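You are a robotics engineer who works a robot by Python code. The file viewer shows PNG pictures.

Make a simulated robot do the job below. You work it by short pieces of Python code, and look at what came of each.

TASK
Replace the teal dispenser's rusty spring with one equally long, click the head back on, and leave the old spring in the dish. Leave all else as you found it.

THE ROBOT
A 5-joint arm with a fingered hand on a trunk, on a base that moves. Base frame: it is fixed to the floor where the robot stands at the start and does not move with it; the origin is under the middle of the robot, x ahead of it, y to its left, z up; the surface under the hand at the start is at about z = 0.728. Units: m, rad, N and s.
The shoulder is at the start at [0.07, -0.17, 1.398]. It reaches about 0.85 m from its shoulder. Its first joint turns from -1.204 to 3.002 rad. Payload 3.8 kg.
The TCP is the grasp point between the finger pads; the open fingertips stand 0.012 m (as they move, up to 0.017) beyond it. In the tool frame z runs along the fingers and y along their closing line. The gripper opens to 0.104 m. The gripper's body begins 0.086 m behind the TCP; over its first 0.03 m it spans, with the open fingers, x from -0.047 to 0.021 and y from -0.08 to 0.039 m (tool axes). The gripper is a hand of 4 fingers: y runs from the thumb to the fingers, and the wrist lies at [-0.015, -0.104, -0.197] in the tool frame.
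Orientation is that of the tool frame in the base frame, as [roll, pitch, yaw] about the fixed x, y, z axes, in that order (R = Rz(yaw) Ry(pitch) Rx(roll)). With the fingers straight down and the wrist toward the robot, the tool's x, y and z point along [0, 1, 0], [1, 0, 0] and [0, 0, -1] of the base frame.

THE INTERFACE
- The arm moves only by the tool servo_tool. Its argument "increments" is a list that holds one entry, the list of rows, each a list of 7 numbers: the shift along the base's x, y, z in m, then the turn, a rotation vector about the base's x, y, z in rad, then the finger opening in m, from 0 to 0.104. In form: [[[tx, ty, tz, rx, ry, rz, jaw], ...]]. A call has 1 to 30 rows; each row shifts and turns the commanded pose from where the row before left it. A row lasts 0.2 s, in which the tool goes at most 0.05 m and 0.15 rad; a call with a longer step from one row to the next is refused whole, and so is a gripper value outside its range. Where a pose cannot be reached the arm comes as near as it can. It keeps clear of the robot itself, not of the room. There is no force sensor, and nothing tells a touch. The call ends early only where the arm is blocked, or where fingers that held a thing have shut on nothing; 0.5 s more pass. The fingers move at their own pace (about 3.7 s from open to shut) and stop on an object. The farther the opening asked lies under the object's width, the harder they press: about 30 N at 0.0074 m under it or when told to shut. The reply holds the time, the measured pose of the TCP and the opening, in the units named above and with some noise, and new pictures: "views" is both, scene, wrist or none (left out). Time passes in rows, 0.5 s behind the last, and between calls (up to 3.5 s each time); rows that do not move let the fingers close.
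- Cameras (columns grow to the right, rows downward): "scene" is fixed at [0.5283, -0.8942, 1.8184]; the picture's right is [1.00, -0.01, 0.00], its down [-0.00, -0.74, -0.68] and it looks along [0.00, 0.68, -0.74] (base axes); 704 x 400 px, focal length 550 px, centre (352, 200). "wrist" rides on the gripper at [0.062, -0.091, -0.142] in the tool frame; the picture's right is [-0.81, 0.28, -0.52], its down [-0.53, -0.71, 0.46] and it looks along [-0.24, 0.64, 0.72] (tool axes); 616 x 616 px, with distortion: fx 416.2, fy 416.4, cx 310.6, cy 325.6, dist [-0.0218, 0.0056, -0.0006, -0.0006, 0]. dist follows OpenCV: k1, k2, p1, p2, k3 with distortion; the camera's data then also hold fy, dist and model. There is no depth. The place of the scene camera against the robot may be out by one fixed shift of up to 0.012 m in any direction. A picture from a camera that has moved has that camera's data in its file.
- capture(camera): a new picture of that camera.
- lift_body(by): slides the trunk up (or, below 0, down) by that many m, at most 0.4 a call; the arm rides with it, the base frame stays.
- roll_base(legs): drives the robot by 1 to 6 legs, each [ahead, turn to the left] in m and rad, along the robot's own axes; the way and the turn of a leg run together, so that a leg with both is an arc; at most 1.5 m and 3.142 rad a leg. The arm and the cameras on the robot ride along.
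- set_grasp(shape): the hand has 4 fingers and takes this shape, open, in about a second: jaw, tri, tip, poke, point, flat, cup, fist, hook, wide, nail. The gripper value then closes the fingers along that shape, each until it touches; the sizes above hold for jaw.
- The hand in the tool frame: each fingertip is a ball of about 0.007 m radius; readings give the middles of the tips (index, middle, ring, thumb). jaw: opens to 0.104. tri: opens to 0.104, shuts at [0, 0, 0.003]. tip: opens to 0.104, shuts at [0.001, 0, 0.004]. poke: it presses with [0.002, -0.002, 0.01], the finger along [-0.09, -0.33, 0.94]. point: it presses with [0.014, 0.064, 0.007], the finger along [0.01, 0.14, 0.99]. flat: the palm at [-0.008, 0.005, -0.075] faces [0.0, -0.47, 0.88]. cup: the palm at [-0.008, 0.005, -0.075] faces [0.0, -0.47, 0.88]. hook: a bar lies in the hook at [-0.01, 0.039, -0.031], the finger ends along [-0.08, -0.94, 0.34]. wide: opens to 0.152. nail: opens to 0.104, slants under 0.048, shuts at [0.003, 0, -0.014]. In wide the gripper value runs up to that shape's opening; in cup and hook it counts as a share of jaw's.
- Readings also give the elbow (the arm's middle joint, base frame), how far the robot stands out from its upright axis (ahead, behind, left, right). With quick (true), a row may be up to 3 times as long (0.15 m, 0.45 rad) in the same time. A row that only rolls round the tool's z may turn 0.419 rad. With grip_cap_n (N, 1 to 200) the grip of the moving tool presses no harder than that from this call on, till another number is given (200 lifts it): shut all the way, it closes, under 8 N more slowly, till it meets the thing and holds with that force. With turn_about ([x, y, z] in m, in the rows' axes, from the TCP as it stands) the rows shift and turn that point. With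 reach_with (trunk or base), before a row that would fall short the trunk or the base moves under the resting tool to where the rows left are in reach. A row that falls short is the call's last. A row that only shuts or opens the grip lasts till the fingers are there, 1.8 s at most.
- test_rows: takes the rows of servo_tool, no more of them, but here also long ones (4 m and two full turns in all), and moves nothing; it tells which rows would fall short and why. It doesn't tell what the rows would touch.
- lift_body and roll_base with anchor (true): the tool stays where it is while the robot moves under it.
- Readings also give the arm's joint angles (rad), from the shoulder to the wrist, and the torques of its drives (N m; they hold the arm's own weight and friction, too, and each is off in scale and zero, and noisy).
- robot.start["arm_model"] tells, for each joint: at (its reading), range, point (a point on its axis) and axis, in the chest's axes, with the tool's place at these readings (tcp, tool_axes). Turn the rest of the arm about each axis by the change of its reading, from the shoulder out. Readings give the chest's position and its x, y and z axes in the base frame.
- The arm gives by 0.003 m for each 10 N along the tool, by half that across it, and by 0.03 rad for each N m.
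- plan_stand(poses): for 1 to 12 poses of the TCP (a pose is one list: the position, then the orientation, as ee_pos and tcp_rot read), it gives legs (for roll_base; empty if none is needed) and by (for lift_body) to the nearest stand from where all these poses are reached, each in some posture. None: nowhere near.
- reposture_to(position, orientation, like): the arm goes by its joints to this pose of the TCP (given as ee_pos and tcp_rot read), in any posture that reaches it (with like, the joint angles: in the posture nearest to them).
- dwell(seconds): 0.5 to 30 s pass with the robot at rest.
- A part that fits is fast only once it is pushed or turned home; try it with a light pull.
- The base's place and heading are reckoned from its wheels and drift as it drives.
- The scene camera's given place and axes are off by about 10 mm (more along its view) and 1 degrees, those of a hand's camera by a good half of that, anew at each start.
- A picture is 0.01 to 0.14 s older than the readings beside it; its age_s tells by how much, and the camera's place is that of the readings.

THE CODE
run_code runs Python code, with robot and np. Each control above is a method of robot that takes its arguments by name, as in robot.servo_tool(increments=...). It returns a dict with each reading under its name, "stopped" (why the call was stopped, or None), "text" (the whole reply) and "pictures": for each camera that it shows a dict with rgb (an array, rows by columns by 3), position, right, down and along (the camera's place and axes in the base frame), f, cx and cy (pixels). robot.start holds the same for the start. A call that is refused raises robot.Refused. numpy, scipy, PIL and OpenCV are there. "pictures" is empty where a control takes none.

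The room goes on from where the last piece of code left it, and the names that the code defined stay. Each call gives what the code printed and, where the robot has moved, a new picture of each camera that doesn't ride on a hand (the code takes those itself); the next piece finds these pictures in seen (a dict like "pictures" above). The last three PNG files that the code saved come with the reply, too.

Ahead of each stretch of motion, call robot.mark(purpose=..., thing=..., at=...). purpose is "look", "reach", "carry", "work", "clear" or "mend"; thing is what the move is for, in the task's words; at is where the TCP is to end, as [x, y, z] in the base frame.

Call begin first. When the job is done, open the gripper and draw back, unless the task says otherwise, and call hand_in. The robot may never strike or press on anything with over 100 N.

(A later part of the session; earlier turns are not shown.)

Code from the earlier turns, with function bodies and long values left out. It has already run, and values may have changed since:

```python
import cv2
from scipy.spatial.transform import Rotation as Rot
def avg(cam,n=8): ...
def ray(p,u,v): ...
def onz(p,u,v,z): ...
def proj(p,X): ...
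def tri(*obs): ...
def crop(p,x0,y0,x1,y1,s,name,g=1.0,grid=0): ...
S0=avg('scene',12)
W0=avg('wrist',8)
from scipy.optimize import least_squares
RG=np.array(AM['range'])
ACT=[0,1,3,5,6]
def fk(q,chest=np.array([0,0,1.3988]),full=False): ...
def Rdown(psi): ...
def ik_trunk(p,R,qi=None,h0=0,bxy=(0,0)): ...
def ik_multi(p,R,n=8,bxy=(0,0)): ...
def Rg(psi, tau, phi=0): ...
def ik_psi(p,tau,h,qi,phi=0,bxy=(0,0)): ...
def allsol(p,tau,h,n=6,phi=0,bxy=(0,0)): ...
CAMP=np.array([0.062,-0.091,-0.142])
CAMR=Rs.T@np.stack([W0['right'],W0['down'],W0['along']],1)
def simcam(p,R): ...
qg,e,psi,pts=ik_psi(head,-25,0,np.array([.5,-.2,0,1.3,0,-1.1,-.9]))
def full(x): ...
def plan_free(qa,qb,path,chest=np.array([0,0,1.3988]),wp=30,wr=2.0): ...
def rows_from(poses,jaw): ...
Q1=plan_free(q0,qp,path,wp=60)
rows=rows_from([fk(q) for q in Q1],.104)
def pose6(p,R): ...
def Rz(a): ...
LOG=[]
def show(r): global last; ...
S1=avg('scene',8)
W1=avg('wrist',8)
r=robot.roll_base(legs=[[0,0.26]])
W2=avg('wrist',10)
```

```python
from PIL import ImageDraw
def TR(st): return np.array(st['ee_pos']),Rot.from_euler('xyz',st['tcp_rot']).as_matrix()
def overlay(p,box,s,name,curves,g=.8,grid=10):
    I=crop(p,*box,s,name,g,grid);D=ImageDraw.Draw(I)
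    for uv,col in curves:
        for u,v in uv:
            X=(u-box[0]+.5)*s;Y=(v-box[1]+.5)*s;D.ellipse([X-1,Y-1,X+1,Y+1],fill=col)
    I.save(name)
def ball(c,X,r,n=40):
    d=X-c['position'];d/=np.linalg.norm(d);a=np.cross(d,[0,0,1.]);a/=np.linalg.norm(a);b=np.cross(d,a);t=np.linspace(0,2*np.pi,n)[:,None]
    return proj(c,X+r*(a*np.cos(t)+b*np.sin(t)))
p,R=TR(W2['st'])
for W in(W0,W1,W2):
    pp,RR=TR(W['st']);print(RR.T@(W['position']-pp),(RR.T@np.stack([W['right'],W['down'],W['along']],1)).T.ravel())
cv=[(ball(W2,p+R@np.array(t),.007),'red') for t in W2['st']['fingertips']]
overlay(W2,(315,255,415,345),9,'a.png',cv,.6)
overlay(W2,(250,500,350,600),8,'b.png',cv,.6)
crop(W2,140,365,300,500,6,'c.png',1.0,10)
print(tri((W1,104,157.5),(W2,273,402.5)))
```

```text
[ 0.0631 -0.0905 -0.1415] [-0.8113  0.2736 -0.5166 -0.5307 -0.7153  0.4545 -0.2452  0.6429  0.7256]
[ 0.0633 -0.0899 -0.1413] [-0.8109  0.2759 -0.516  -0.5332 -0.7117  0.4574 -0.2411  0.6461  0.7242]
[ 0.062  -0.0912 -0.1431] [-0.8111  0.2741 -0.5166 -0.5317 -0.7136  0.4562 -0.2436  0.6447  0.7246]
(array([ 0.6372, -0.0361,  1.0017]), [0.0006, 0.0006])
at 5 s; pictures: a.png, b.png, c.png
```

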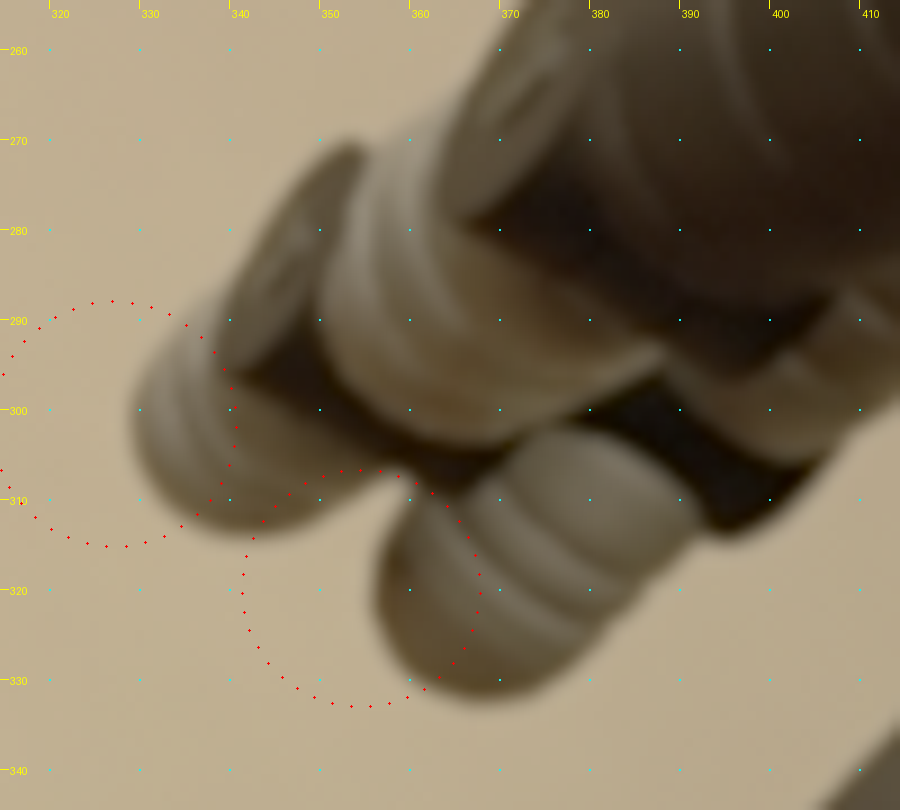

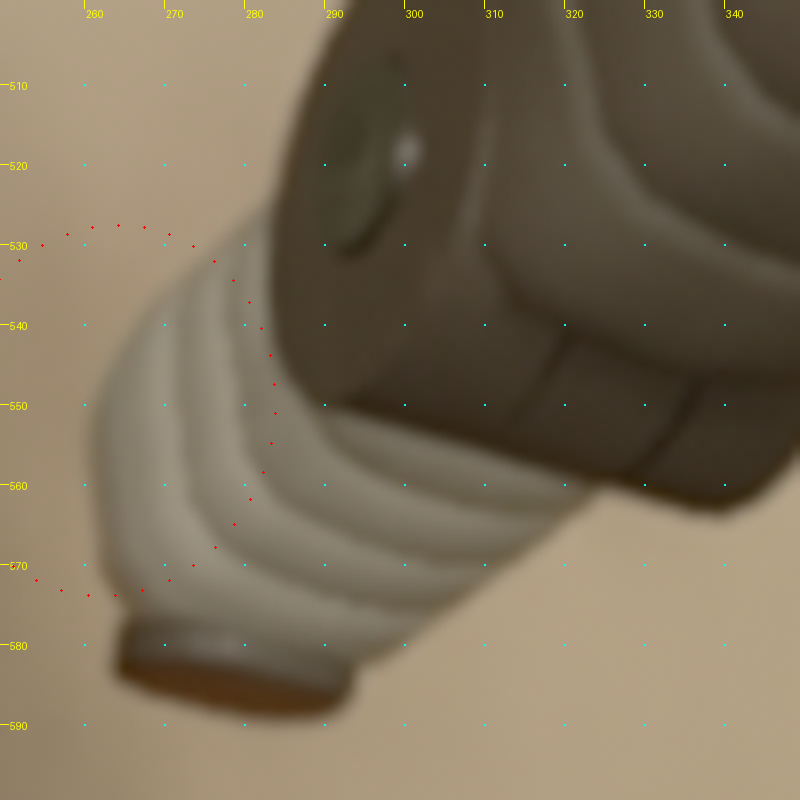

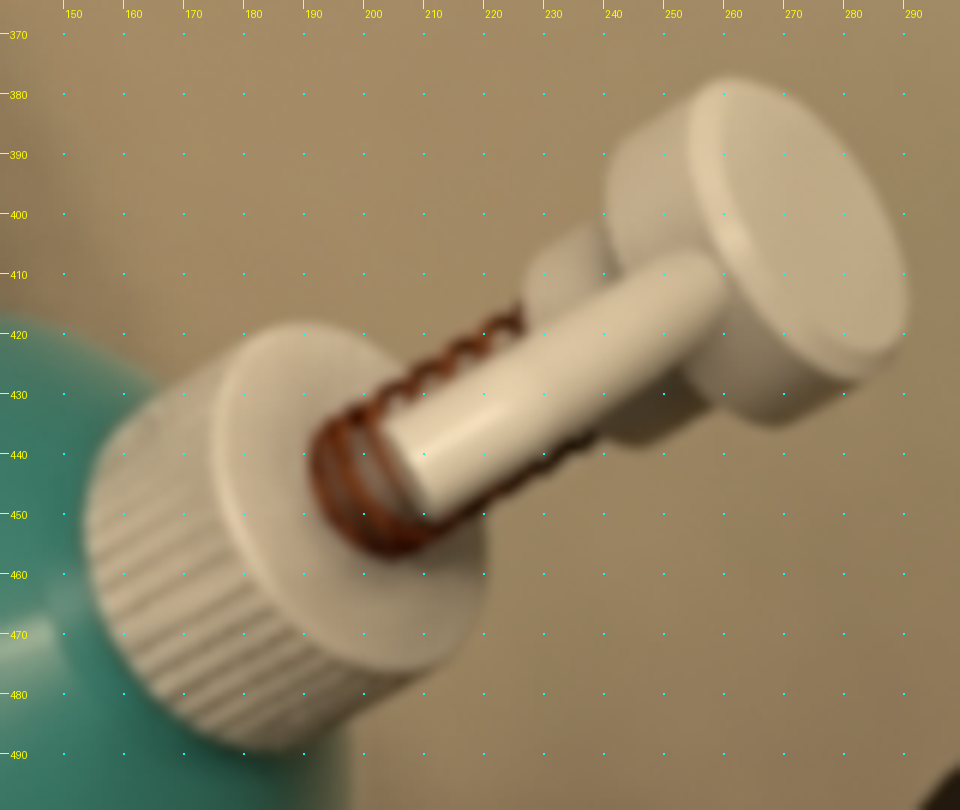

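```python
a=np.array([np.r_[(lambda p:np.r_[p['position'],p['along']])(robot.capture(camera='wrist')['pictures']['wrist'])] for i in range(5)]);print(a.std(0),a[0])
from scipy.ndimage import map_coordinates,gaussian_filter
def snap(p,poly,step=2.0,w=1.8):
    im=np.asarray(p['rgb'],float);poly=np.array(poly,float)
    from scipy.interpolate import splprep,splev
    L=np.linalg.norm(np.diff(poly,axis=0),axis=1).sum();n=max(2,int(L/step))
    tck,_=splprep(poly.T,s=0,k=min(2,len(poly)-1));u=np.linspace(0,1,n)
    P_=np.array(splev(u,tck)).T;T=np.array(splev(u,tck,der=1)).T;T/=np.linalg.norm(T,axis=1)[:,None];Nn=T[:,::-1]*[1,-1]
    s=np.arange(-w-1,w+1.01,.1);out=[]
    for c,t,nn in zip(P_,T,Nn):
        pr=0
        for k in(-1,0,1):
            xy=c+k*t+s[:,None]*nn
            pr=pr+np.stack([map_coordinates(im[...,ch],[xy[:,1],xy[:,0]],order=1,mode='nearest') for ch in range(3)],1)
        g=np.linalg.norm(gaussian_filter(pr,(6,0),order=(1,0),mode='nearest'),axis=1);g[:10]=0;g[-10:]=0
        i=g.argmax()
        if 10<i<len(s)-11: out.append(c+s[i]*nn)
    return np.array(out)
ANG=np.linspace(0,2*np.pi,240,endpoint=False);DIRS=np.stack([np.cos(ANG),np.sin(ANG)],1)
TT=np.linspace(0,2*np.pi,72,endpoint=False);CIRC=np.stack([np.cos(TT),np.sin(TT),0*TT],1)
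def sd(e,uv): return (e@DIRS.T-(uv@DIRS.T).max(0)).max(1)
def rev(c,prof,R=np.eye(3)): return np.vstack([c+(r*CIRC+[0,0,z])@R.T for r,z in prof])
def proj(p,X):
    X=np.atleast_2d(X)-p['position']
    z=X@p['along'];x=X@p['right']/z;y=X@p['down']/z
    if 'dist' in p:
        k1,k2,p1,p2,k3=p['dist'];r2=x*x+y*y;k=1+k1*r2+k2*r2*r2
        x,y=x*k+2*p1*x*y+p2*(r2+2*x*x),y*k+p1*(r2+2*y*y)+2*p2*x*y
    return np.stack([p['cx']+p['f']*x,p['cy']+p.get('fy',p['f'])*y],1)
E={}
E['W1','disc']=np.vstack([snap(W1,[(65,149),(71,142.5),(77,136.5)]),snap(W1,[(79,134.8),(85,134.5),(95,138),(110,149),(122,162.5),(127.5,173),(127.5,180)]),snap(W1,[(123,186),(115,193.5)]),snap(W1,[(112,195.3),(107,195),(103,194)]),snap(W1,[(97,191.5),(90,187.5),(83,182)])])
E['W1','skirt']=np.vstack([snap(W1,[(58,172),(55.7,176),(56,181)]),snap(W1,[(59,186.5),(65,193.5),(72,199),(79,203)]),snap(W1,[(83,204),(88,204)]),snap(W1,[(91,202.5),(99,195)])])
E['W1','collar']=np.vstack([snap(W1,[(2,204),(8,198.5),(16,195.7),(25,197),(33,200)]),snap(W1,[(64,225),(68,232),(69.5,240),(68,245)]),snap(W1,[(64,249.5),(52,261)]),snap(W1,[(44,267),(35,268),(22,265),(10,259.5),(2,254)])])
E['W2','disc']=np.vstack([snap(W2,[(243,409),(240.5,401),(240.5,393),(244,387)]),snap(W2,[(246,385.3),(255,380)]),snap(W2,[(258,377.8),(264,377.5),(272,381.5),(282,391.5),(289,404),(291,415),(288.5,423)]),snap(W2,[(283,429),(273,434.5)]),snap(W2,[(270,435.7),(265,435.3),(261,433.5)])])
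E['W2','skirt']=np.vstack([snap(W2,[(237,402),(229,407.5)]),snap(W2,[(227.5,409.5),(226.7,414)]),snap(W2,[(241,438),(246,439.2)]),snap(W2,[(249,438),(257,433.5)])])
E['W2','collar']=np.vstack([snap(W2,[(205,424),(197,419.5),(189,417.7),(182,420)]),snap(W2,[(178,422.5),(160,434)]),snap(W2,[(156,439),(153.2,450),(155,464),(163,478.5),(174,487.5),(184,490),(190,488.5)]),snap(W2,[(198,484),(212,475.5)]),snap(W2,[(217,471),(220.5,463),(220.5,455)])])
E['W2','index']=snap(W2,[(332,293),(329.3,299),(330.5,306),(336,312.3),(343,314),(349,312)])
E['W2','middle']=snap(W2,[(358.5,313),(356,320),(358,327),(364,331.7),(371,332.3),(377,329.5)])
E['W2','thumb']=snap(W2,[(268,537),(262.5,546),(260.5,555),(261.5,566),(264,573)])
def circfit(e):
    A=np.c_[2*e,np.ones(len(e))];s=np.linalg.lstsq(A,(e**2).sum(1),rcond=None)[0];r=np.sqrt(s[2]+s[0]**2+s[1]**2);return s[:2],r,np.std(np.linalg.norm(e-s[:2],axis=1))
for k in('index','middle','thumb'):print(k,circfit(E['W2',k]))
def textc(p,x0,y0,x1,y1,c,rad):
    im=p['rgb'][y0:y1,x0:x1];g=im[...,1];yy,xx=np.mgrid[y0:y1,x0:x1]
    a,b=np.array(c[0],float),np.array(c[1],float);d=(b-a)/np.linalg.norm(b-a);t=np.clip((xx-a[0])*d[0]+(yy-a[1])*d[1],0,np.linalg.norm(b-a))
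    m=np.hypot(xx-a[0]-t*d[0],yy-a[1]-t*d[1])<rad;w=np.clip(g-np.percentile(g[m],20)-10,0,None)*m
    return (w*xx).sum()/w.sum(),(w*yy).sum()/w.sum()
print(textc(S0,400,275,422,308,[(411,282),(411,301)],5),textc(W0,45,215,115,272,[(60,231),(101,258)],11),textc(W1,20,475,100,555,[(41,496),(80,536)],14))
crop(W2,40,420,90,470,12,'a.png',.8,10)
crop(W1,110,500,160,550,12,'b.png',.7,10)
crop(W2,135,325,185,375,12,'c.png',1.5,10)
```

```text
[0. 0. 0. 0. 0. 0.] [ 0.4225 -0.0135  1.1099  0.9581  0.0106 -0.2863]
index (array([342.2112, 301.3311]), np.float64(13.074590703478451), np.float64(0.14150065388292926))
middle (array([368.5426, 319.9851]), np.float64(12.739076079175408), np.float64(0.0889626285692266))
thumb (array([294.5262, 558.9689]), np.float64(34.13638835857035), np.float64(0.26800421976827826))
(np.float64(411.10997476901525), np.float64(291.59802222601337)) (np.float64(80.22705257897651), np.float64(244.19283370024715)) (np.float64(59.6206687437926), np.float64(516.3235087545598))
at 5 s; pictures: a.png, b.png, c.png
```

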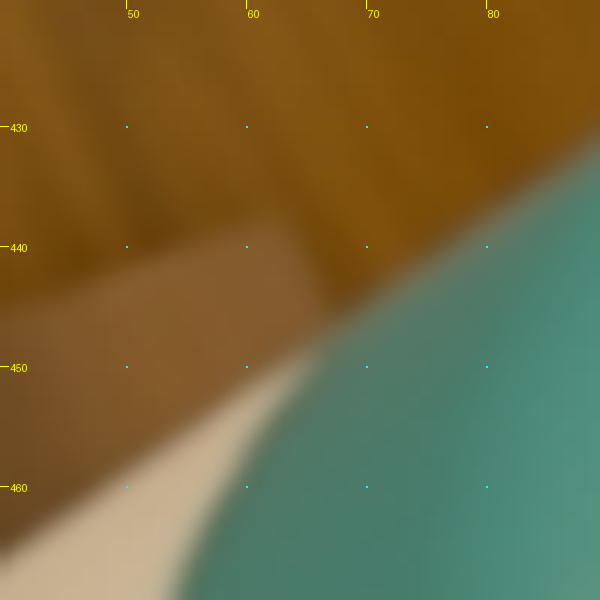

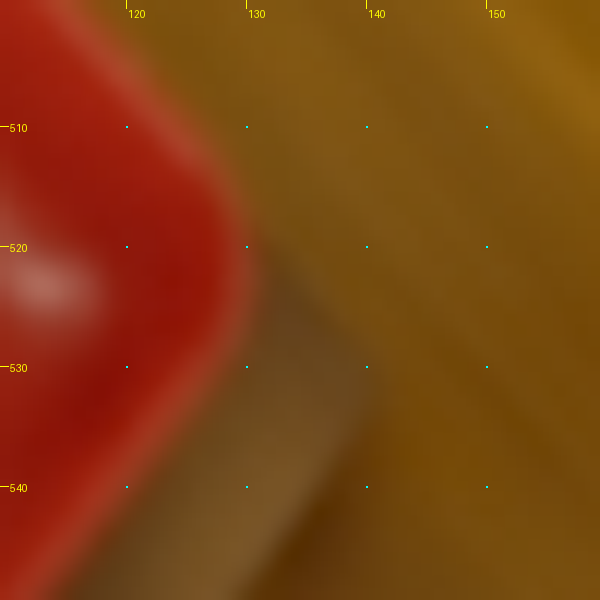

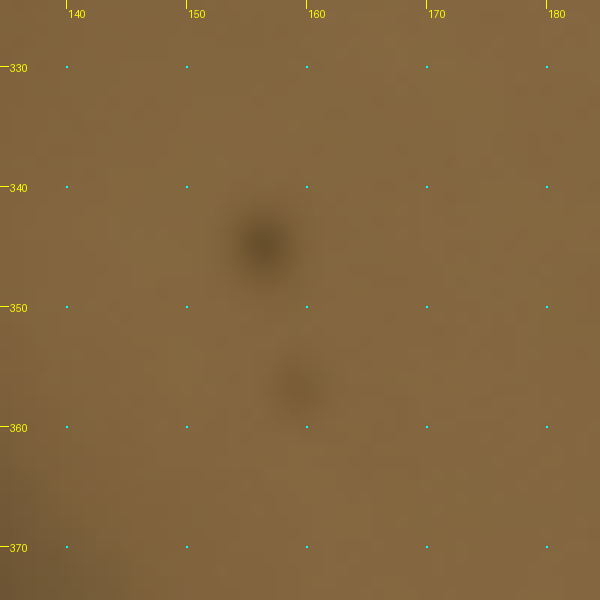

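```python
VIEWS=dict(W0=W0,W1=W1,W2=W2,S=S0)
def nominal():
    global CAMP,CAMR
    ps=[];Rs_=[]
    for k,W in VIEWS.items():
        if 'st' in W:
            pp,RR=TR(W['st']);ps.append(RR.T@(W['position']-pp));Rs_.append(RR.T@np.stack([W['right'],W['down'],W['along']],1))
    CAMP=np.clip(np.mean(ps,0),np.array([.062,-.091,-.142])-.0004,np.array([.062,-.091,-.142])+.0004);CAMR=Rot.from_matrix(Rs_).mean().as_matrix()
nominal()
def tcp_of(W):
    M=Rot.from_matrix(np.stack([W['right'],W['down'],W['along']],1)).as_matrix();R=M@CAMR.T;return W['position']-R@CAMP,R
def mk(W,pos,M):
    c={k:v for k,v in W.items()};c['position']=pos;c['right'],c['down'],c['along']=M.T;return c
def rv(v): return cv2.Rodrigues(np.array(v,float))[0]
def toolcam(X): return mk(W0,CAMP+X['ct'],CAMR@rv(X['cr']))
def cam(X,k):
    W=VIEWS[k] if isinstance(k,str) else k
    if 'dist' not in W: return mk(W,W['position']+X['st'],np.stack([W['right'],W['down'],W['along']],1)@rv(X['sr']))
    p,R=tcp_of(W)
    if isinstance(k,str) and k in('W0','W1'):
        B=rv([0,0,X['b'][2]]);p=B@p+[X['b'][0],X['b'][1],0];R=B@R
    return mk(W,p+R@(CAMP+X['ct']),R@CAMR@rv(X['cr']))
PTS={'scrap':[('S',411.11,291.6,.4),('W0',80.23,244.19,.5),('W1',59.62,516.32,.5)],
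'FR':[('S',435,321,.5),('W0',160.5,260,.8),('W1',141.5,531,.8)],
'NR':[('S',340.5,314.3,.5),('W0',26,388.5,.8)],
'FL':[('S',433.5,214.7,.5),('W2',62.7,437.2,.6)],
'NL':[('S',353.2,210.2,.5)],
'cap':[('S',354,328.5,.7),('W0',189.5,371,1.5)],
'vial':[('S',311.3,326.5,.7),('W0',54,468,1.5)],
'spot':[('W1',26.5,190.5,.4),('W2',156.4,344.8,.4)],
'sLtop':[('S',362,289.8,.6),('W0',20.5,310,.7)]}
X0=dict(ct=np.zeros(3),cr=np.zeros(3),st=np.zeros(3),sr=np.zeros(3),b=np.zeros(3),H=np.array([.645,-.03,.998]),
 disc=np.array([.016,.013,.0015]),skirt=np.array([.011,.028]),collar=np.array([.02,.057,.075]))
for k,o in PTS.items(): X0[k]=tri(*[(VIEWS[a],u,v) for a,u,v,s in o])[0] if len(o)>1 else onz(VIEWS[o[0][0]],*o[0][1:3],.738)
def shape(X,n,H=None,R=np.eye(3)):
    H=X['H'] if H is None else H
    if n=='disc': r,h,c=X['disc'];return rev(H,[(r,-h),(r,-c),(r-c,0)],R)
    if n=='skirt': r,h=X['skirt'];return rev(H,[(r,-h),(r,-.008)],R)
    if n=='collar': r,a,b=X['collar'];return rev(H,[(r-.001,-a),(r,-a-.001),(r,-b)],R)
TIPS=[([0.0093,0.0583,0.0024],342.21,301.33,.6),([-0.0093,0.06,0.0038],368.54,319.99,.6),([0.0001,-0.0595,0.002],282,557,4)]
EXTRA=[]
def resid(X,det=False):
    C={k:cam(X,k) for k in VIEWS};r={}
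    r['prior']=np.r_[X['ct']/.005,X['cr']/.008,X['st']/.012,X['sr']/.015,X['b']/[.002,.002,.005]]
    for k,o in PTS.items(): r[k]=np.concatenate([(proj(C[a],X[k])[0]-[u,v])/s for a,u,v,s in o])
    r['flat']=np.array([X[k][2]-X['FR'][2] for k in('NR','FL','NL')]+[(X['FR'][2]-.738)/15])/.0003
    for (a,n),e in E.items():
        if n in('disc','skirt','collar') and a in C: r[a,n]=sd(e,proj(C[a],shape(X,n)))/.8
    r['Stop']=np.r_[proj(C['S'],X['H'])[0]-[406.6,160.9],proj(C['S'],X['H']-[0,0,X['collar'][1]])[0]-[404.9,180]]/.4
    tc=toolcam(X);r['tips']=np.concatenate([(proj(tc,np.array(t))[0]-[u,v])/s for t,u,v,s in TIPS])
    for f in EXTRA: r.update(f(X,C))
    return r if det else np.concatenate(list(r.values()))
def solve(X0,fun=None,verbose=True,keys=None):
    fun=fun or resid
    ks=list(keys or X0);ix=np.cumsum([0]+[len(X0[k]) for k in ks])
    un=lambda x:{**X0,**{k:x[ix[i]:ix[i+1]] for i,k in enumerate(ks)}}
    s=least_squares(lambda x:fun(un(x)),np.concatenate([X0[k] for k in ks]),x_scale=.001,loss='soft_l1',f_scale=2,max_nfev=60)
    X=un(s.x);sg=un(np.sqrt(np.diag(np.linalg.pinv(s.jac.T@s.jac))))
    if verbose:
        for k in ks:print(k,X[k],'+-',sg[k])
    return X
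X=solve(X0)
for k,v in resid(X,True).items():print(k,v.round(1) if len(v)<16 else (len(v),v.mean().round(2),v.std().round(2)))
for a,box,s,n in(('W1',(0,120,140,280),6,'a.png'),('W2',(140,365,300,500),6,'b.png')):
    c=cam(X,a);overlay(c,box,s,n,[(proj(c,shape(X,k)),'red') for k in('disc','skirt','collar')]+[(E[a,k],'blue') for k in('disc','skirt','collar')])
```

```text
ct [ 0.0039 -0.0003  0.0069] +- [0.0009 0.001  0.0009]
cr [0.0066 0.0025 0.0078] +- [0.0043 0.0034 0.0016]
st [-0.0038 -0.0021 -0.0037] +- [0.0073 0.0076 0.0058]
sr [-0.0032 -0.0013  0.0008] +- [0.0062 0.0059 0.006 ]
b [ 0.0005 -0.0005 -0.0004] +- [0.0008 0.0016 0.0026]
H [ 0.6457 -0.0323  0.9952] +- [0.0023 0.0004 0.001 ]
disc [0.016  0.0128 0.0022] +- [0.0002 0.0003 0.0004]
skirt [0.011  0.0279] +- [0.0002 0.0004]
collar [0.0195 0.0604 0.0796] +- [0.0002 0.0006 0.0008]
scrap [ 0.6624 -0.1993  0.7407] +- [0.0018 0.0015 0.0021]
FR [ 0.7096 -0.2741  0.7361] +- [0.0021 0.002  0.002 ]
NR [ 0.5006 -0.2552  0.7361] +- [0.0015 0.0013 0.0021]
FL [0.7387 0.0368 0.7361] +- [0.0027 0.0009 0.0021]
NL [0.5306 0.0541 0.7361] +- [0.0025 0.0025 0.0021]
cap [ 0.5289 -0.3637  0.8639] +- [0.002  0.0016 0.0034]
vial [ 0.4411 -0.3186  0.7938] +- [0.0018 0.0015 0.0043]
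spot [0.863  0.0804 0.7965] +- [0.0068 0.0017 0.0042]
sLtop [ 0.5482 -0.2149  0.7706] +- [0.002  0.0016 0.0036]
prior [ 0.8 -0.1  1.4  0.8  0.3  1.  -0.3 -0.2 -0.3 -0.2 -0.1  0.1  0.2 -0.2
 -0.1]
scrap [ 0.3 -0.7 -0.3  1.1  0.3 -0.3]
FR [-0.   0.2  0.1 -0.9 -0.1  0.4]
NR [ 0.3 -0.5  0.1  0.4]
FL [-0.1  0.2  0.  -0.1]
NL [-0. -0.]
cap [-0.4  0.4 -0.1 -0.5]
vial [ 0. -0.  0.  0.]
spot [-0.2  0.1  0.2 -0.1]
sLtop [-0.3  0.6 -0.1 -0.3]
flat [-0.   0.   0.  -0.4]
('W1', 'disc') (60, np.float64(-0.14), np.float64(0.34))
('W1', 'skirt') (24, np.float64(0.01), np.float64(0.27))
('W1', 'collar') (56, np.float64(-0.26), np.float64(0.43))
('W2', 'disc') (55, np.float64(0.18), np.float64(0.52))
('W2', 'skirt') [ 0.4  0.  -0.1 -0.4 -0.5 -0.7  0.1  0.1  0.3  0.3  0.3  0.3]
('W2', 'collar') (74, np.float64(0.17), np.float64(0.52))
Stop [ 0.3 -0.5 -0.3  0.7]
tips [-1.3  0.1  0.9 -0.2  0.8  0.4]
at 5 s; pictures: a.png, b.png
```

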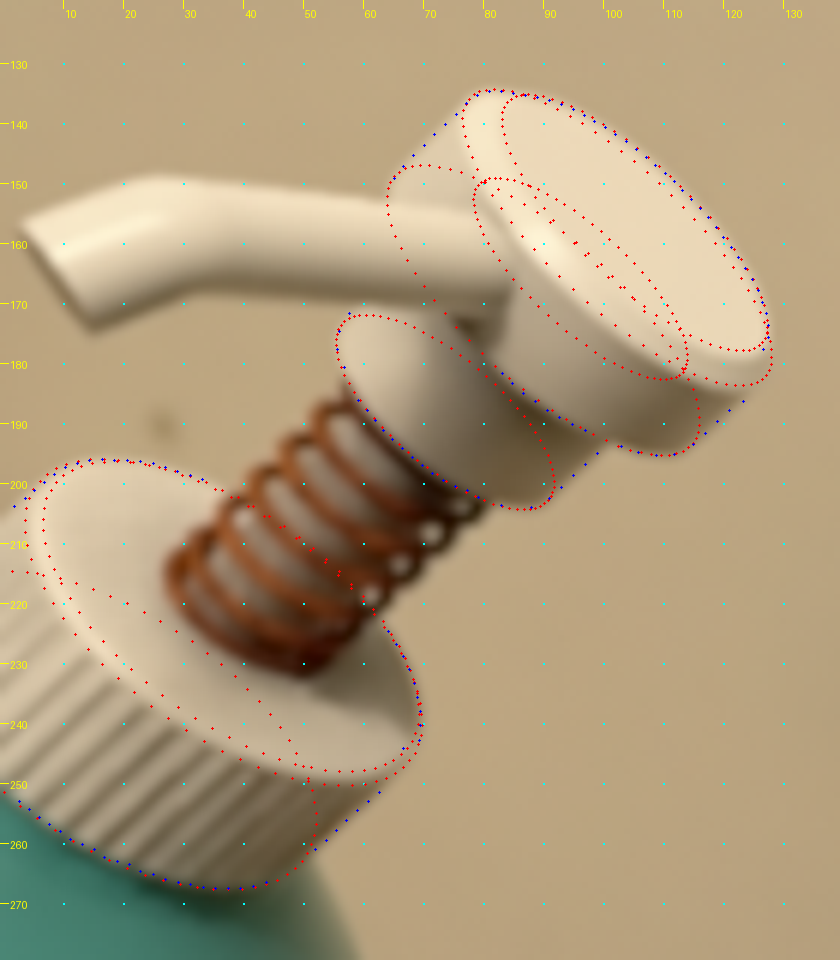

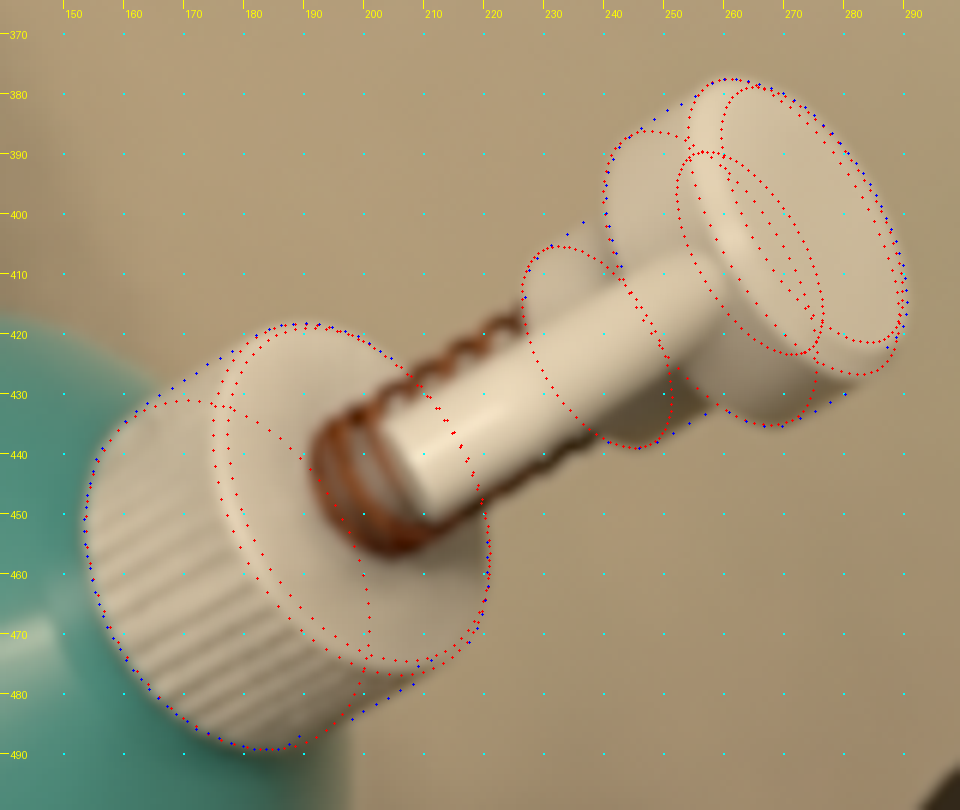

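```python
nt=tri((cam(X,'W1'),9,165.5),(cam(X,'W2'),207,443));print('nozzle tip',nt,nt[0]-X['H'])
TH=np.arctan2(.2566,.9665);RC=rv([0,0,TH]);CH=np.array([0,0,1.3988])
def FK(q):
    p,R=fk(q,np.zeros(3));return CH+RC@p,RC@R
def upvec(tau,phi=0): return Rg(0,tau,phi).T@np.array([0,0,1.])
def IK(p,a,qi,off=np.zeros(3)):
    # tool point off goes to p, tool direction a goes straight up
    def f(x):
        pp,RR=FK(full(x));return np.r_[pp+RR@off-p,0.3*(RR@a-[0,0,1])]
    s=least_squares(f,qi[ACT],bounds=(RG[ACT,0],RG[ACT,1]),xtol=1e-12,ftol=1e-12,gtol=1e-12)
    assert np.linalg.norm(s.fun)<2e-4,('unreachable',p,s.fun)
    return full(s.x)
def psi_of(q): R=FK(q)[1];return np.degrees(np.arctan2(R[1,1],R[0,1]))
qc=Q1[12].copy();print(FK(qc)[0],tcp_of(W2)[0])
def plan(wps,a1,n,off=np.zeros(3),q=None,ease=True,smooth=0):
    q=qc if q is None else q
    p,R=FK(q);a0=R.T@[0,0,1.];pts=np.vstack([p+R@off]+[np.array(w,float) for w in wps])
    for _ in range(smooth):
        pts=np.vstack([pts[0]]+[x for a,b in zip(pts[:-1],pts[1:]) for x in(.75*a+.25*b,.25*a+.75*b)]+[pts[-1]])
    L=np.r_[0,np.cumsum(np.linalg.norm(np.diff(pts,axis=0),axis=1))+1e-9];Q=[q]
    for i in range(1,n+1):
        s=i/n
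        if ease: s=.4*s+.6*(3*s*s-2*s**3)
        a=a0+(a1-a0)*s;a/=np.linalg.norm(a)
        Q.append(IK(np.array([np.interp(s*L[-1],L,pts[:,k]) for k in range(3)]),a,Q[-1],off))
    return Q
def run(Q,jaw,test=True,**kw):
    global qc
    rows=rows_from([FK(q) for q in Q],jaw)
    if test:
        t=robot.test_rows(increments=[rows])['text']
        if 'would fall short' in t: print(t);raise RuntimeError('short')
    r=robot.servo_tool(increments=[rows],**kw);show(r);qc=Q[-1].copy()
    if r['stopped']: print(r['text']);raise RuntimeError('stopped')
    return r
def look(name,n=8):
    W=avg('wrist',n);W['st']=LOG[-1];W['qc']=qc.copy();VIEWS[name]=W
    p,R=tcp_of(W);pc,Rc=FK(qc);print(name,'tcp',p,'minus cmd',p-pc,Rot.from_matrix(R@Rc.T).as_rotvec());return W
AH=upvec(-25);OFFH=np.array([0,.0005,.003])
G=X['H']-[0,0,.0073]
Q=plan([G+[-.015,0,.055],G+[0,0,.03]],AH,9,OFFH,smooth=2);print(psi_of(Q[-1]),Q[-1])
run(Q,np.linspace(.1,.062,9))
W3=look('W3');c=cam(X,'W3')
crop(W3,0,0,616,616,1.5,'w.png',.8,50)
overlay(c,(180,380,340,530),6,'a.png',[(proj(c,shape(X,k)),'red') for k in('disc','skirt','collar')])
```

```text
nozzle tip (array([ 0.591 , -0.0274,  0.9806]), [0.0002, 0.0002]) [-0.0547  0.0049 -0.0146]
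[ 0.5894 -0.0405  1.0439] [ 0.5872 -0.0408  1.0438]
41.56742146759563 [ 0.3919  0.0333  0.      1.6761  0.     -1.3072 -0.6144]
{'stopped': None, 'time_s': 7.7, 'ee_pos': [0.6431, -0.0313, 1.0203], 'tcp_rot': [-3.137, 0.434, 2.301], 'grip_width': 0.0618, 'fingertips': [[0.0091, 0.0383, 0.0035], [-0.0092, 0.0377, 0.0042], [-0.025, -0.0073, -0.0559], [-0.0005, -0.0377, 0.0037]], 'joint angles': [0.393, 0.03, 0.0, 1.679, 0.0, -1.316, -0.618], 'joint torques': [13.3, 0.56, 0.57, 4.93, -0.18, 0.64, 0.1], 'chest position': [-0.0007, -0.0003, 1.3988], 'robot x, y, heading': [-0.0029, 0.001, 0.259]}
W3 tcp [ 0.6427 -0.0303  1.0207] minus cmd [-0.0018  0.0014  0.    ] [-0.0021  0.0056  0.0036]
at 8 s; pictures: scene, w.png, a.png
```

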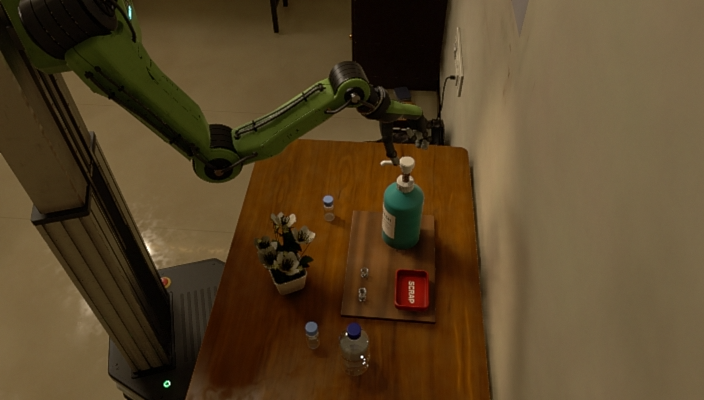

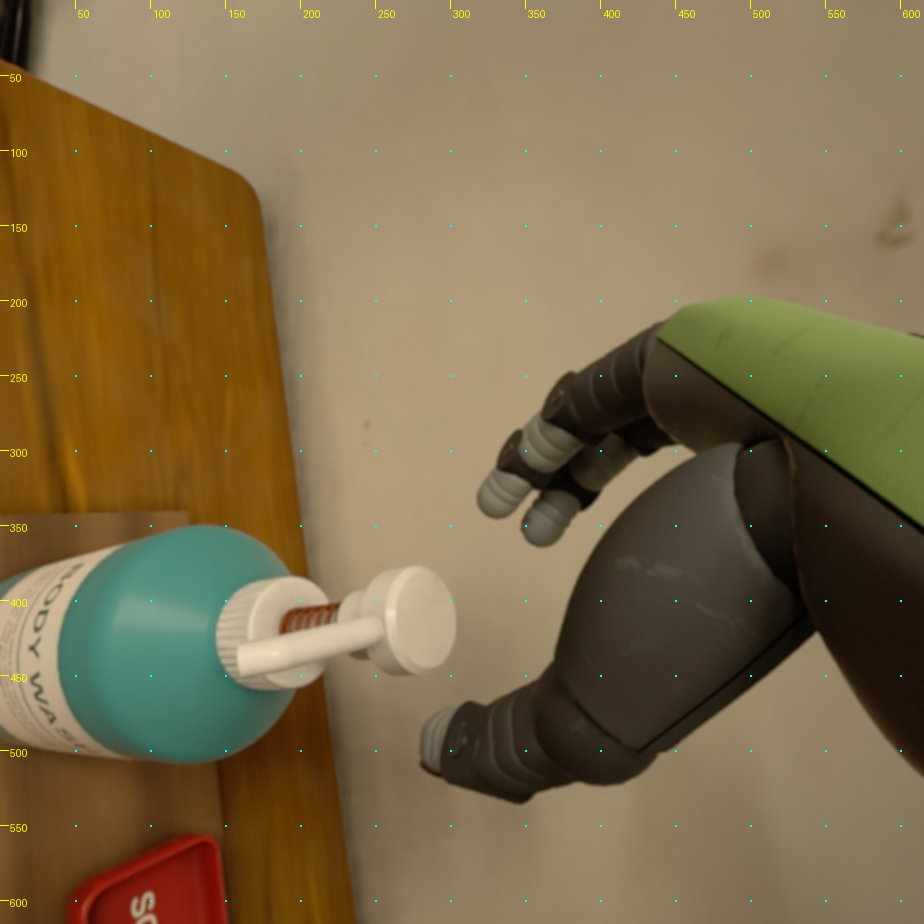

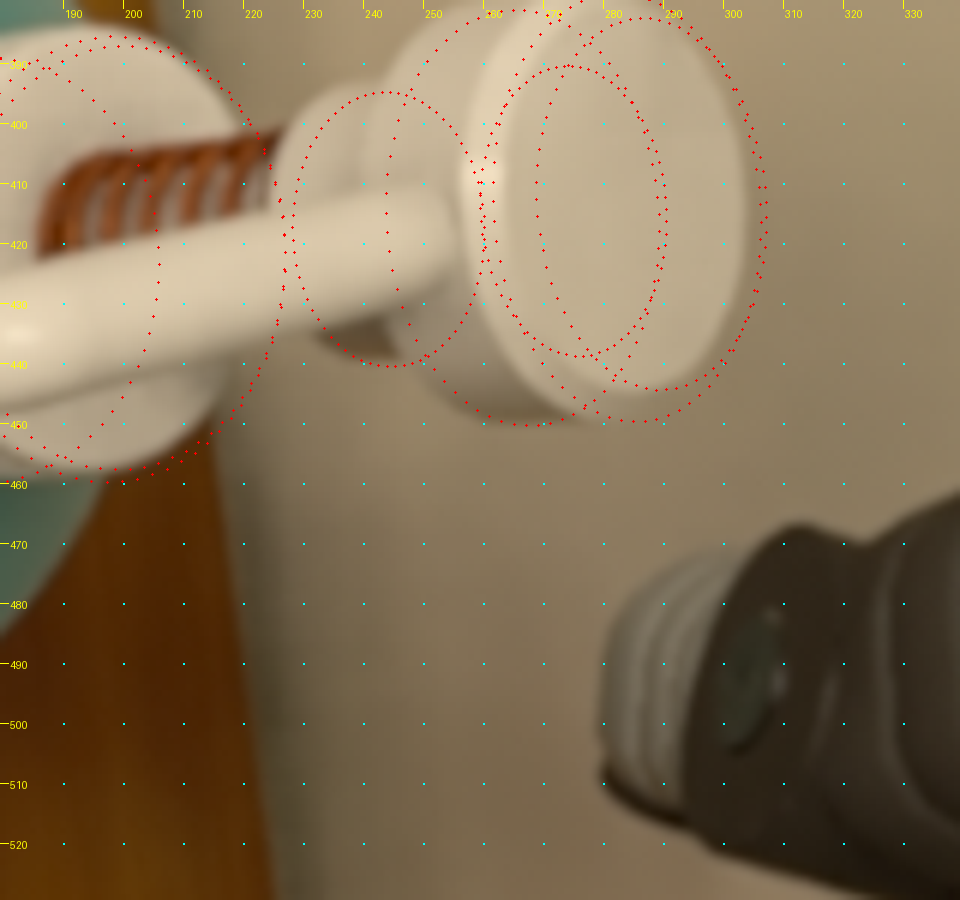

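```python
def tcp_cam(W):
    M=Rot.from_matrix(np.stack([W['right'],W['down'],W['along']],1)).as_matrix();R=M@CAMR.T;return W['position']-R@CAMP,R
def tcp_of(W):
    if 'tcp' not in W:
        a=tcp_cam(W);b=TR(W['st']);W['tcp']=((a[0]+b[0])/2,Rot.from_matrix([a[1],b[1]]).mean().as_matrix())
    return W['tcp']
nominal()
def cam(X,k):
    W=VIEWS[k]
    if 'dist' not in W: return mk(W,W['position']+X['st'],np.stack([W['right'],W['down'],W['along']],1)@rv(X['sr']))
    p,R=tcpX(X,k)
    return mk(W,p+R@(CAMP+X['ct']),R@CAMR@rv(X['cr']))
def tcpX(X,k):
    p,R=tcp_of(VIEWS[k])
    if 'd'+k in X: p=p+X['d'+k][:3];R=rv(X['d'+k][3:])@R
    if k in('W0','W1'):
        B=rv([0,0,X['b'][2]]);p=B@p+[X['b'][0],X['b'][1],0];R=B@R
    return p,R
EXTRA=[lambda X,C:{k:X[k]/np.r_[[.0004]*3,[.0015]*3] for k in X if k.startswith('dW')}]
def blob(p,u,v,r=4):
    for _ in range(4):
        x0,y0=int(round(u))-r-2,int(round(v))-r-2;g=p['rgb'][y0:y0+2*r+5,x0:x0+2*r+5].mean(2);yy,xx=np.mgrid[y0:y0+2*r+5,x0:x0+2*r+5]
        d=np.hypot(xx-u,yy-v);w=np.clip(np.median(g[d>r])-g-1,0,None)*(d<=r);u,v=(w*xx).sum()/w.sum(),(w*yy).sum()/w.sum()
    return u,v
def autoedge(W,uv,keep,shift=(0,0),w=2.0,step=3):
    from scipy.spatial import ConvexHull
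    h=uv[ConvexHull(uv).vertices]+shift;h=np.vstack([h,h[0]]);L=np.r_[0,np.cumsum(np.linalg.norm(np.diff(h,axis=0),axis=1))]
    s=np.arange(0,L[-1],3.);poly=np.stack([np.interp(s,L,h[:,0]),np.interp(s,L,h[:,1])],1)
    e=snap(W,poly,step,w);return np.array([p for p in e if keep(*p)])
c=cam(X,'W3');print(proj(c,X['H']))
c0=mk(W3,*(lambda p,R:(p+R@(CAMP+X['ct']),R@CAMR@rv(X['cr'])))(*tcp_cam(W3)))
sh=np.array([283.9,412.7])-proj(c,X['H'])[0];print(sh)
E['W3','disc']=autoedge(W3,proj(c,shape(X,'disc')),lambda u,v:u>248 or v<390,sh)
E['W3','skirt']=autoedge(W3,proj(c,shape(X,'skirt')),lambda u,v:u<241 and(v<411 or v>437),sh)
E['W3','collar']=autoedge(W3,proj(c,shape(X,'collar')),lambda u,v:not(u>212 and 396<v<445) and not (u<160 and 425<v<455),sh)
for k in('W0','W1','W2','W3'):X['d'+k]=np.zeros(6)
PTS['spot']=[(k,*blob(VIEWS[k],u,v),.4) for k,u,v in(('W1',26.5,190.5),('W2',156.4,344.8),('W3',244.5,283))];print(PTS['spot'])
PTS['spot2']=[(k,*blob(VIEWS[k],u,v,3),.5) for k,u,v in(('W2',159.2,356.8),('W3',244,294))];X['spot2']=X['spot'].copy()
ei=snap(W3,[(319.5,325),(317.5,332),(320.5,340),(327,344.5),(335,344.5),(341,340.5)],w=2.5);em=snap(W3,[(349,344),(347,351),(350,359),(357,363.7),(365,363.5),(371,359)],w=2.5)
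print(circfit(ei),circfit(em))
overlay(W3,(110,320,310,470),5,'a.png',[(E['W3',k],'blue') for k in('disc','skirt','collar')])
tc=toolcam(X)
overlay(W3,(270,310,390,530),4,'b.png',[(ei,'blue'),(em,'blue')]+[(ball(tc,np.array(t),.007),'red') for t in W3['st']['fingertips']],.6)
```

```text
[[288.9786 412.088 ]]
[-5.0786  0.612 ]
[('W1', np.float64(26.83487000910134), np.float64(190.7332119821139), 0.4), ('W2', np.float64(156.55917498772303), np.float64(345.02512686200686), 0.4), ('W3', np.float64(244.440241891149), np.float64(282.65893347993403), 0.4)]
(array([331.4427, 331.4685]), np.float64(14.11805262642981), np.float64(0.06979088883340291)) (array([361.1485, 350.2352]), np.float64(14.264600832587455), np.float64(0.14341121755870756))
at 8 s; pictures: a.png, b.png
```

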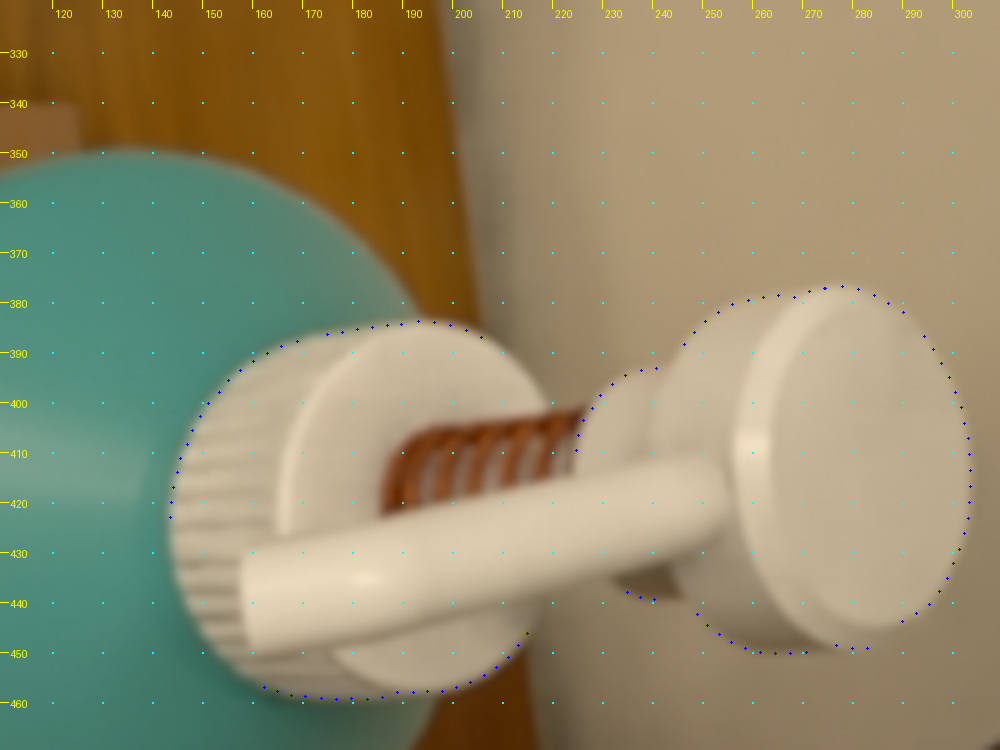

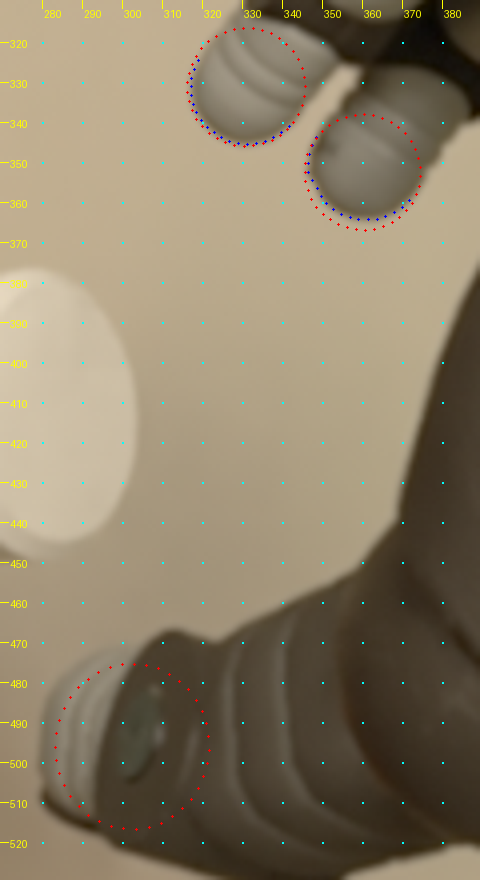

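```python
TIPS=[([0.0093,0.0583,0.0024],342.21,301.33,1.2),([-0.0093,0.06,0.0038],368.54,319.99,1.2),([0.0001,-0.0595,0.002],286,558,4),
([0.0091,0.0383,0.0035],331.44,331.47,1.2),([-0.0092,0.0377,0.0042],361.15,350.24,1.2),([-0.0005,-0.0377,0.0037],303,494.5,4)]
PTS['FL'].append(('W3',125.2,339.8,.7))
X=solve(X,verbose=True)
def rep(X,sel=None):
    for k,v in resid(X,True).items():
        if sel is None or sel(k):print(k,v.round(1) if len(v)<16 else (len(v),float(v.mean().round(2)),float(v.std().round(2))))
rep(X)
for k in('W2','W3'):
    q=np.array(VIEWS[k]['st']['joint angles']);print(tcpX(X,k)[0],FK(q)[0])
print(FK(qc)[0])
```

```text
ct [ 0.0042 -0.0003  0.0061] +- [0.0009 0.0009 0.0009]
cr [0.0025 0.0003 0.0041] +- [0.0032 0.0028 0.0018]
st [-0.0047  0.0047 -0.0049] +- [0.007  0.0067 0.0059]
sr [-0.0056 -0.0036  0.0012] +- [0.006  0.0057 0.005 ]
b [-0.0005  0.0002  0.0017] +- [0.0009 0.0015 0.0024]
H [ 0.6413 -0.0319  0.9962] +- [0.0014 0.0005 0.0008]
disc [0.0159 0.0126 0.0023] +- [0.0001 0.0003 0.0003]
skirt [0.0109 0.0276] +- [0.0001 0.0003]
collar [0.0192 0.0599 0.0787] +- [0.0001 0.0004 0.0005]
scrap [ 0.6577 -0.1982  0.743 ] +- [0.0018 0.0011 0.002 ]
FR [ 0.7044 -0.2726  0.7387] +- [0.002  0.0015 0.0019]
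NR [ 0.4971 -0.2544  0.7387] +- [0.0017 0.0012 0.0019]
FL [0.7334 0.0354 0.7387] +- [0.002  0.0008 0.0019]
NL [0.5263 0.0531 0.7387] +- [0.0022 0.0025 0.0019]
cap [ 0.5256 -0.362   0.8671] +- [0.0021 0.0015 0.0031]
vial [ 0.4381 -0.3178  0.798 ] +- [0.0019 0.0016 0.0043]
spot [0.8521 0.0773 0.8007] +- [0.0042 0.0012 0.0031]
sLtop [ 0.5441 -0.2143  0.7733] +- [0.002  0.0015 0.0036]
dW0 [-0.     -0.     -0.     -0.0004  0.0002  0.    ] +- [0.0004 0.0004 0.0004 0.0015 0.0014 0.0014]
dW1 [ 0.      0.      0.0006  0.0007 -0.0003  0.0001] +- [0.0004 0.0004 0.0004 0.0014 0.0012 0.0014]
dW2 [-0.0001  0.0003 -0.0004 -0.     -0.0001  0.0002] +- [0.0004 0.0003 0.0003 0.0012 0.0012 0.0013]
dW3 [ 0.0001 -0.0003 -0.0001 -0.0004  0.0001 -0.0001] +- [0.0004 0.0003 0.0003 0.0013 0.0013 0.0013]
spot2 [0.851  0.0636 0.7959] +- [0.007  0.0014 0.0056]
prior [ 0.8 -0.1  1.2  0.3  0.   0.5 -0.4  0.4 -0.4 -0.4 -0.2  0.1 -0.2  0.1
  0.3]
scrap [ 0.2 -0.8  0.   0.8  0.1 -0.2]
FR [-0.3  0.   0.3 -0.9 -0.1  0.3]
NR [ 0.5 -0.2 -0.1  0.4]
FL [ 0.   0.6 -0.1 -0.2 -0.1  0.1]
NL [-0.  0.]
cap [-0.3  0.3 -0.  -0.3]
vial [ 0.1 -0.1  0.   0.1]
spot [-0.1  0.1  0.1 -0.1  0.1  0. ]
sLtop [-0.4  0.7 -0.1 -0.3]
spot2 [ 0.  0. -0. -0.]
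flat [0.  0.1 0.  0.2]
('W1', 'disc') (60, -0.04, 0.23)
('W1', 'skirt') (24, 0.01, 0.26)
('W1', 'collar') (56, -0.06, 0.39)
('W2', 'disc') (55, -0.06, 0.35)
('W2', 'skirt') [ 0.5  0.1  0.  -0.3 -0.2 -0.4  0.1 -0.1  0.   0.1 -0.   0. ]
('W2', 'collar') (74, 0.01, 0.45)
('W3', 'disc') (50, 0.07, 0.52)
('W3', 'skirt') [-0.1 -0.  -0.2 -0.1  0.3  0.4 -0.1  0.1  0.1 -0.   0.  -0.1]
('W3', 'collar') (47, 0.02, 0.34)
Stop [ 0.2 -0.5 -0.2  0.4]
tips [-0.2 -0.2  0.8 -0.3 -0.3 -0.3  0.2 -0.6 -0.5  1.5 -0.1 -0. ]
dW0 [-0.1 -0.1 -0.  -0.2  0.1  0. ]
dW1 [ 0.   0.1  1.5  0.5 -0.2  0.1]
dW2 [-0.2  0.6 -0.9 -0.  -0.1  0.1]
dW3 [ 0.2 -0.7 -0.3 -0.3  0.  -0. ]
[ 0.5877 -0.0402  1.0429] [ 0.5882 -0.0395  1.0434]
[ 0.643  -0.0311  1.0203] [ 0.6432 -0.0302  1.0212]
[ 0.6445 -0.0317  1.0207]
at 8 s; pictures: none, as the robot has not moved
```

```python
CH=np.array([-.0014,.0004,1.3983])
G=np.array([.642,-.032,.996-.0073])
Q=plan([G],AH,5,OFFH)
run(Q,np.linspace(.062,.046,6)[1:])
W4=look('W4');X['dW4']=np.zeros(6);c=cam(X,'W4');tc=toolcam(X)
crop(W4,0,0,616,616,1.5,'w.png',.8,50)
overlay(c,(160,320,390,520),4.5,'a.png',[(proj(c,shape(X,k)),'red') for k in('disc','skirt','collar')]+[(ball(tc,np.array(t),.007),'lime') for t in W4['st']['fingertips']])
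S4=avg('scene',8);crop(S4,360,120,450,260,7,'b.png',.7,10)
```

```text
{'stopped': None, 'time_s': 9.1, 'ee_pos': [0.642, -0.0319, 0.9907], 'tcp_rot': [-3.137, 0.432, 2.303], 'grip_width': 0.0457, 'fingertips': [[0.0088, 0.0296, 0.0039], [-0.0099, 0.0301, 0.0044], [-0.025, -0.0073, -0.0559], [-0.0007, -0.0307, 0.0029]], 'joint angles': [0.36, 0.03, 0.0, 1.623, 0.0, -1.227, -0.616], 'joint torques': [12.32, 1.04, 0.49, 4.93, -0.2, 0.62, 0.08], 'chest position': [-0.0005, -0.0003, 1.3988], 'robot x, y, heading': [-0.0029, 0.001, 0.259]}
W4 tcp [ 0.6425 -0.0316  0.9905] minus cmd [ 0.0017 -0.0002 -0.0009] [0.0009 0.0054 0.0011]
at 9 s; pictures: scene, w.png, a.png, b.png
```

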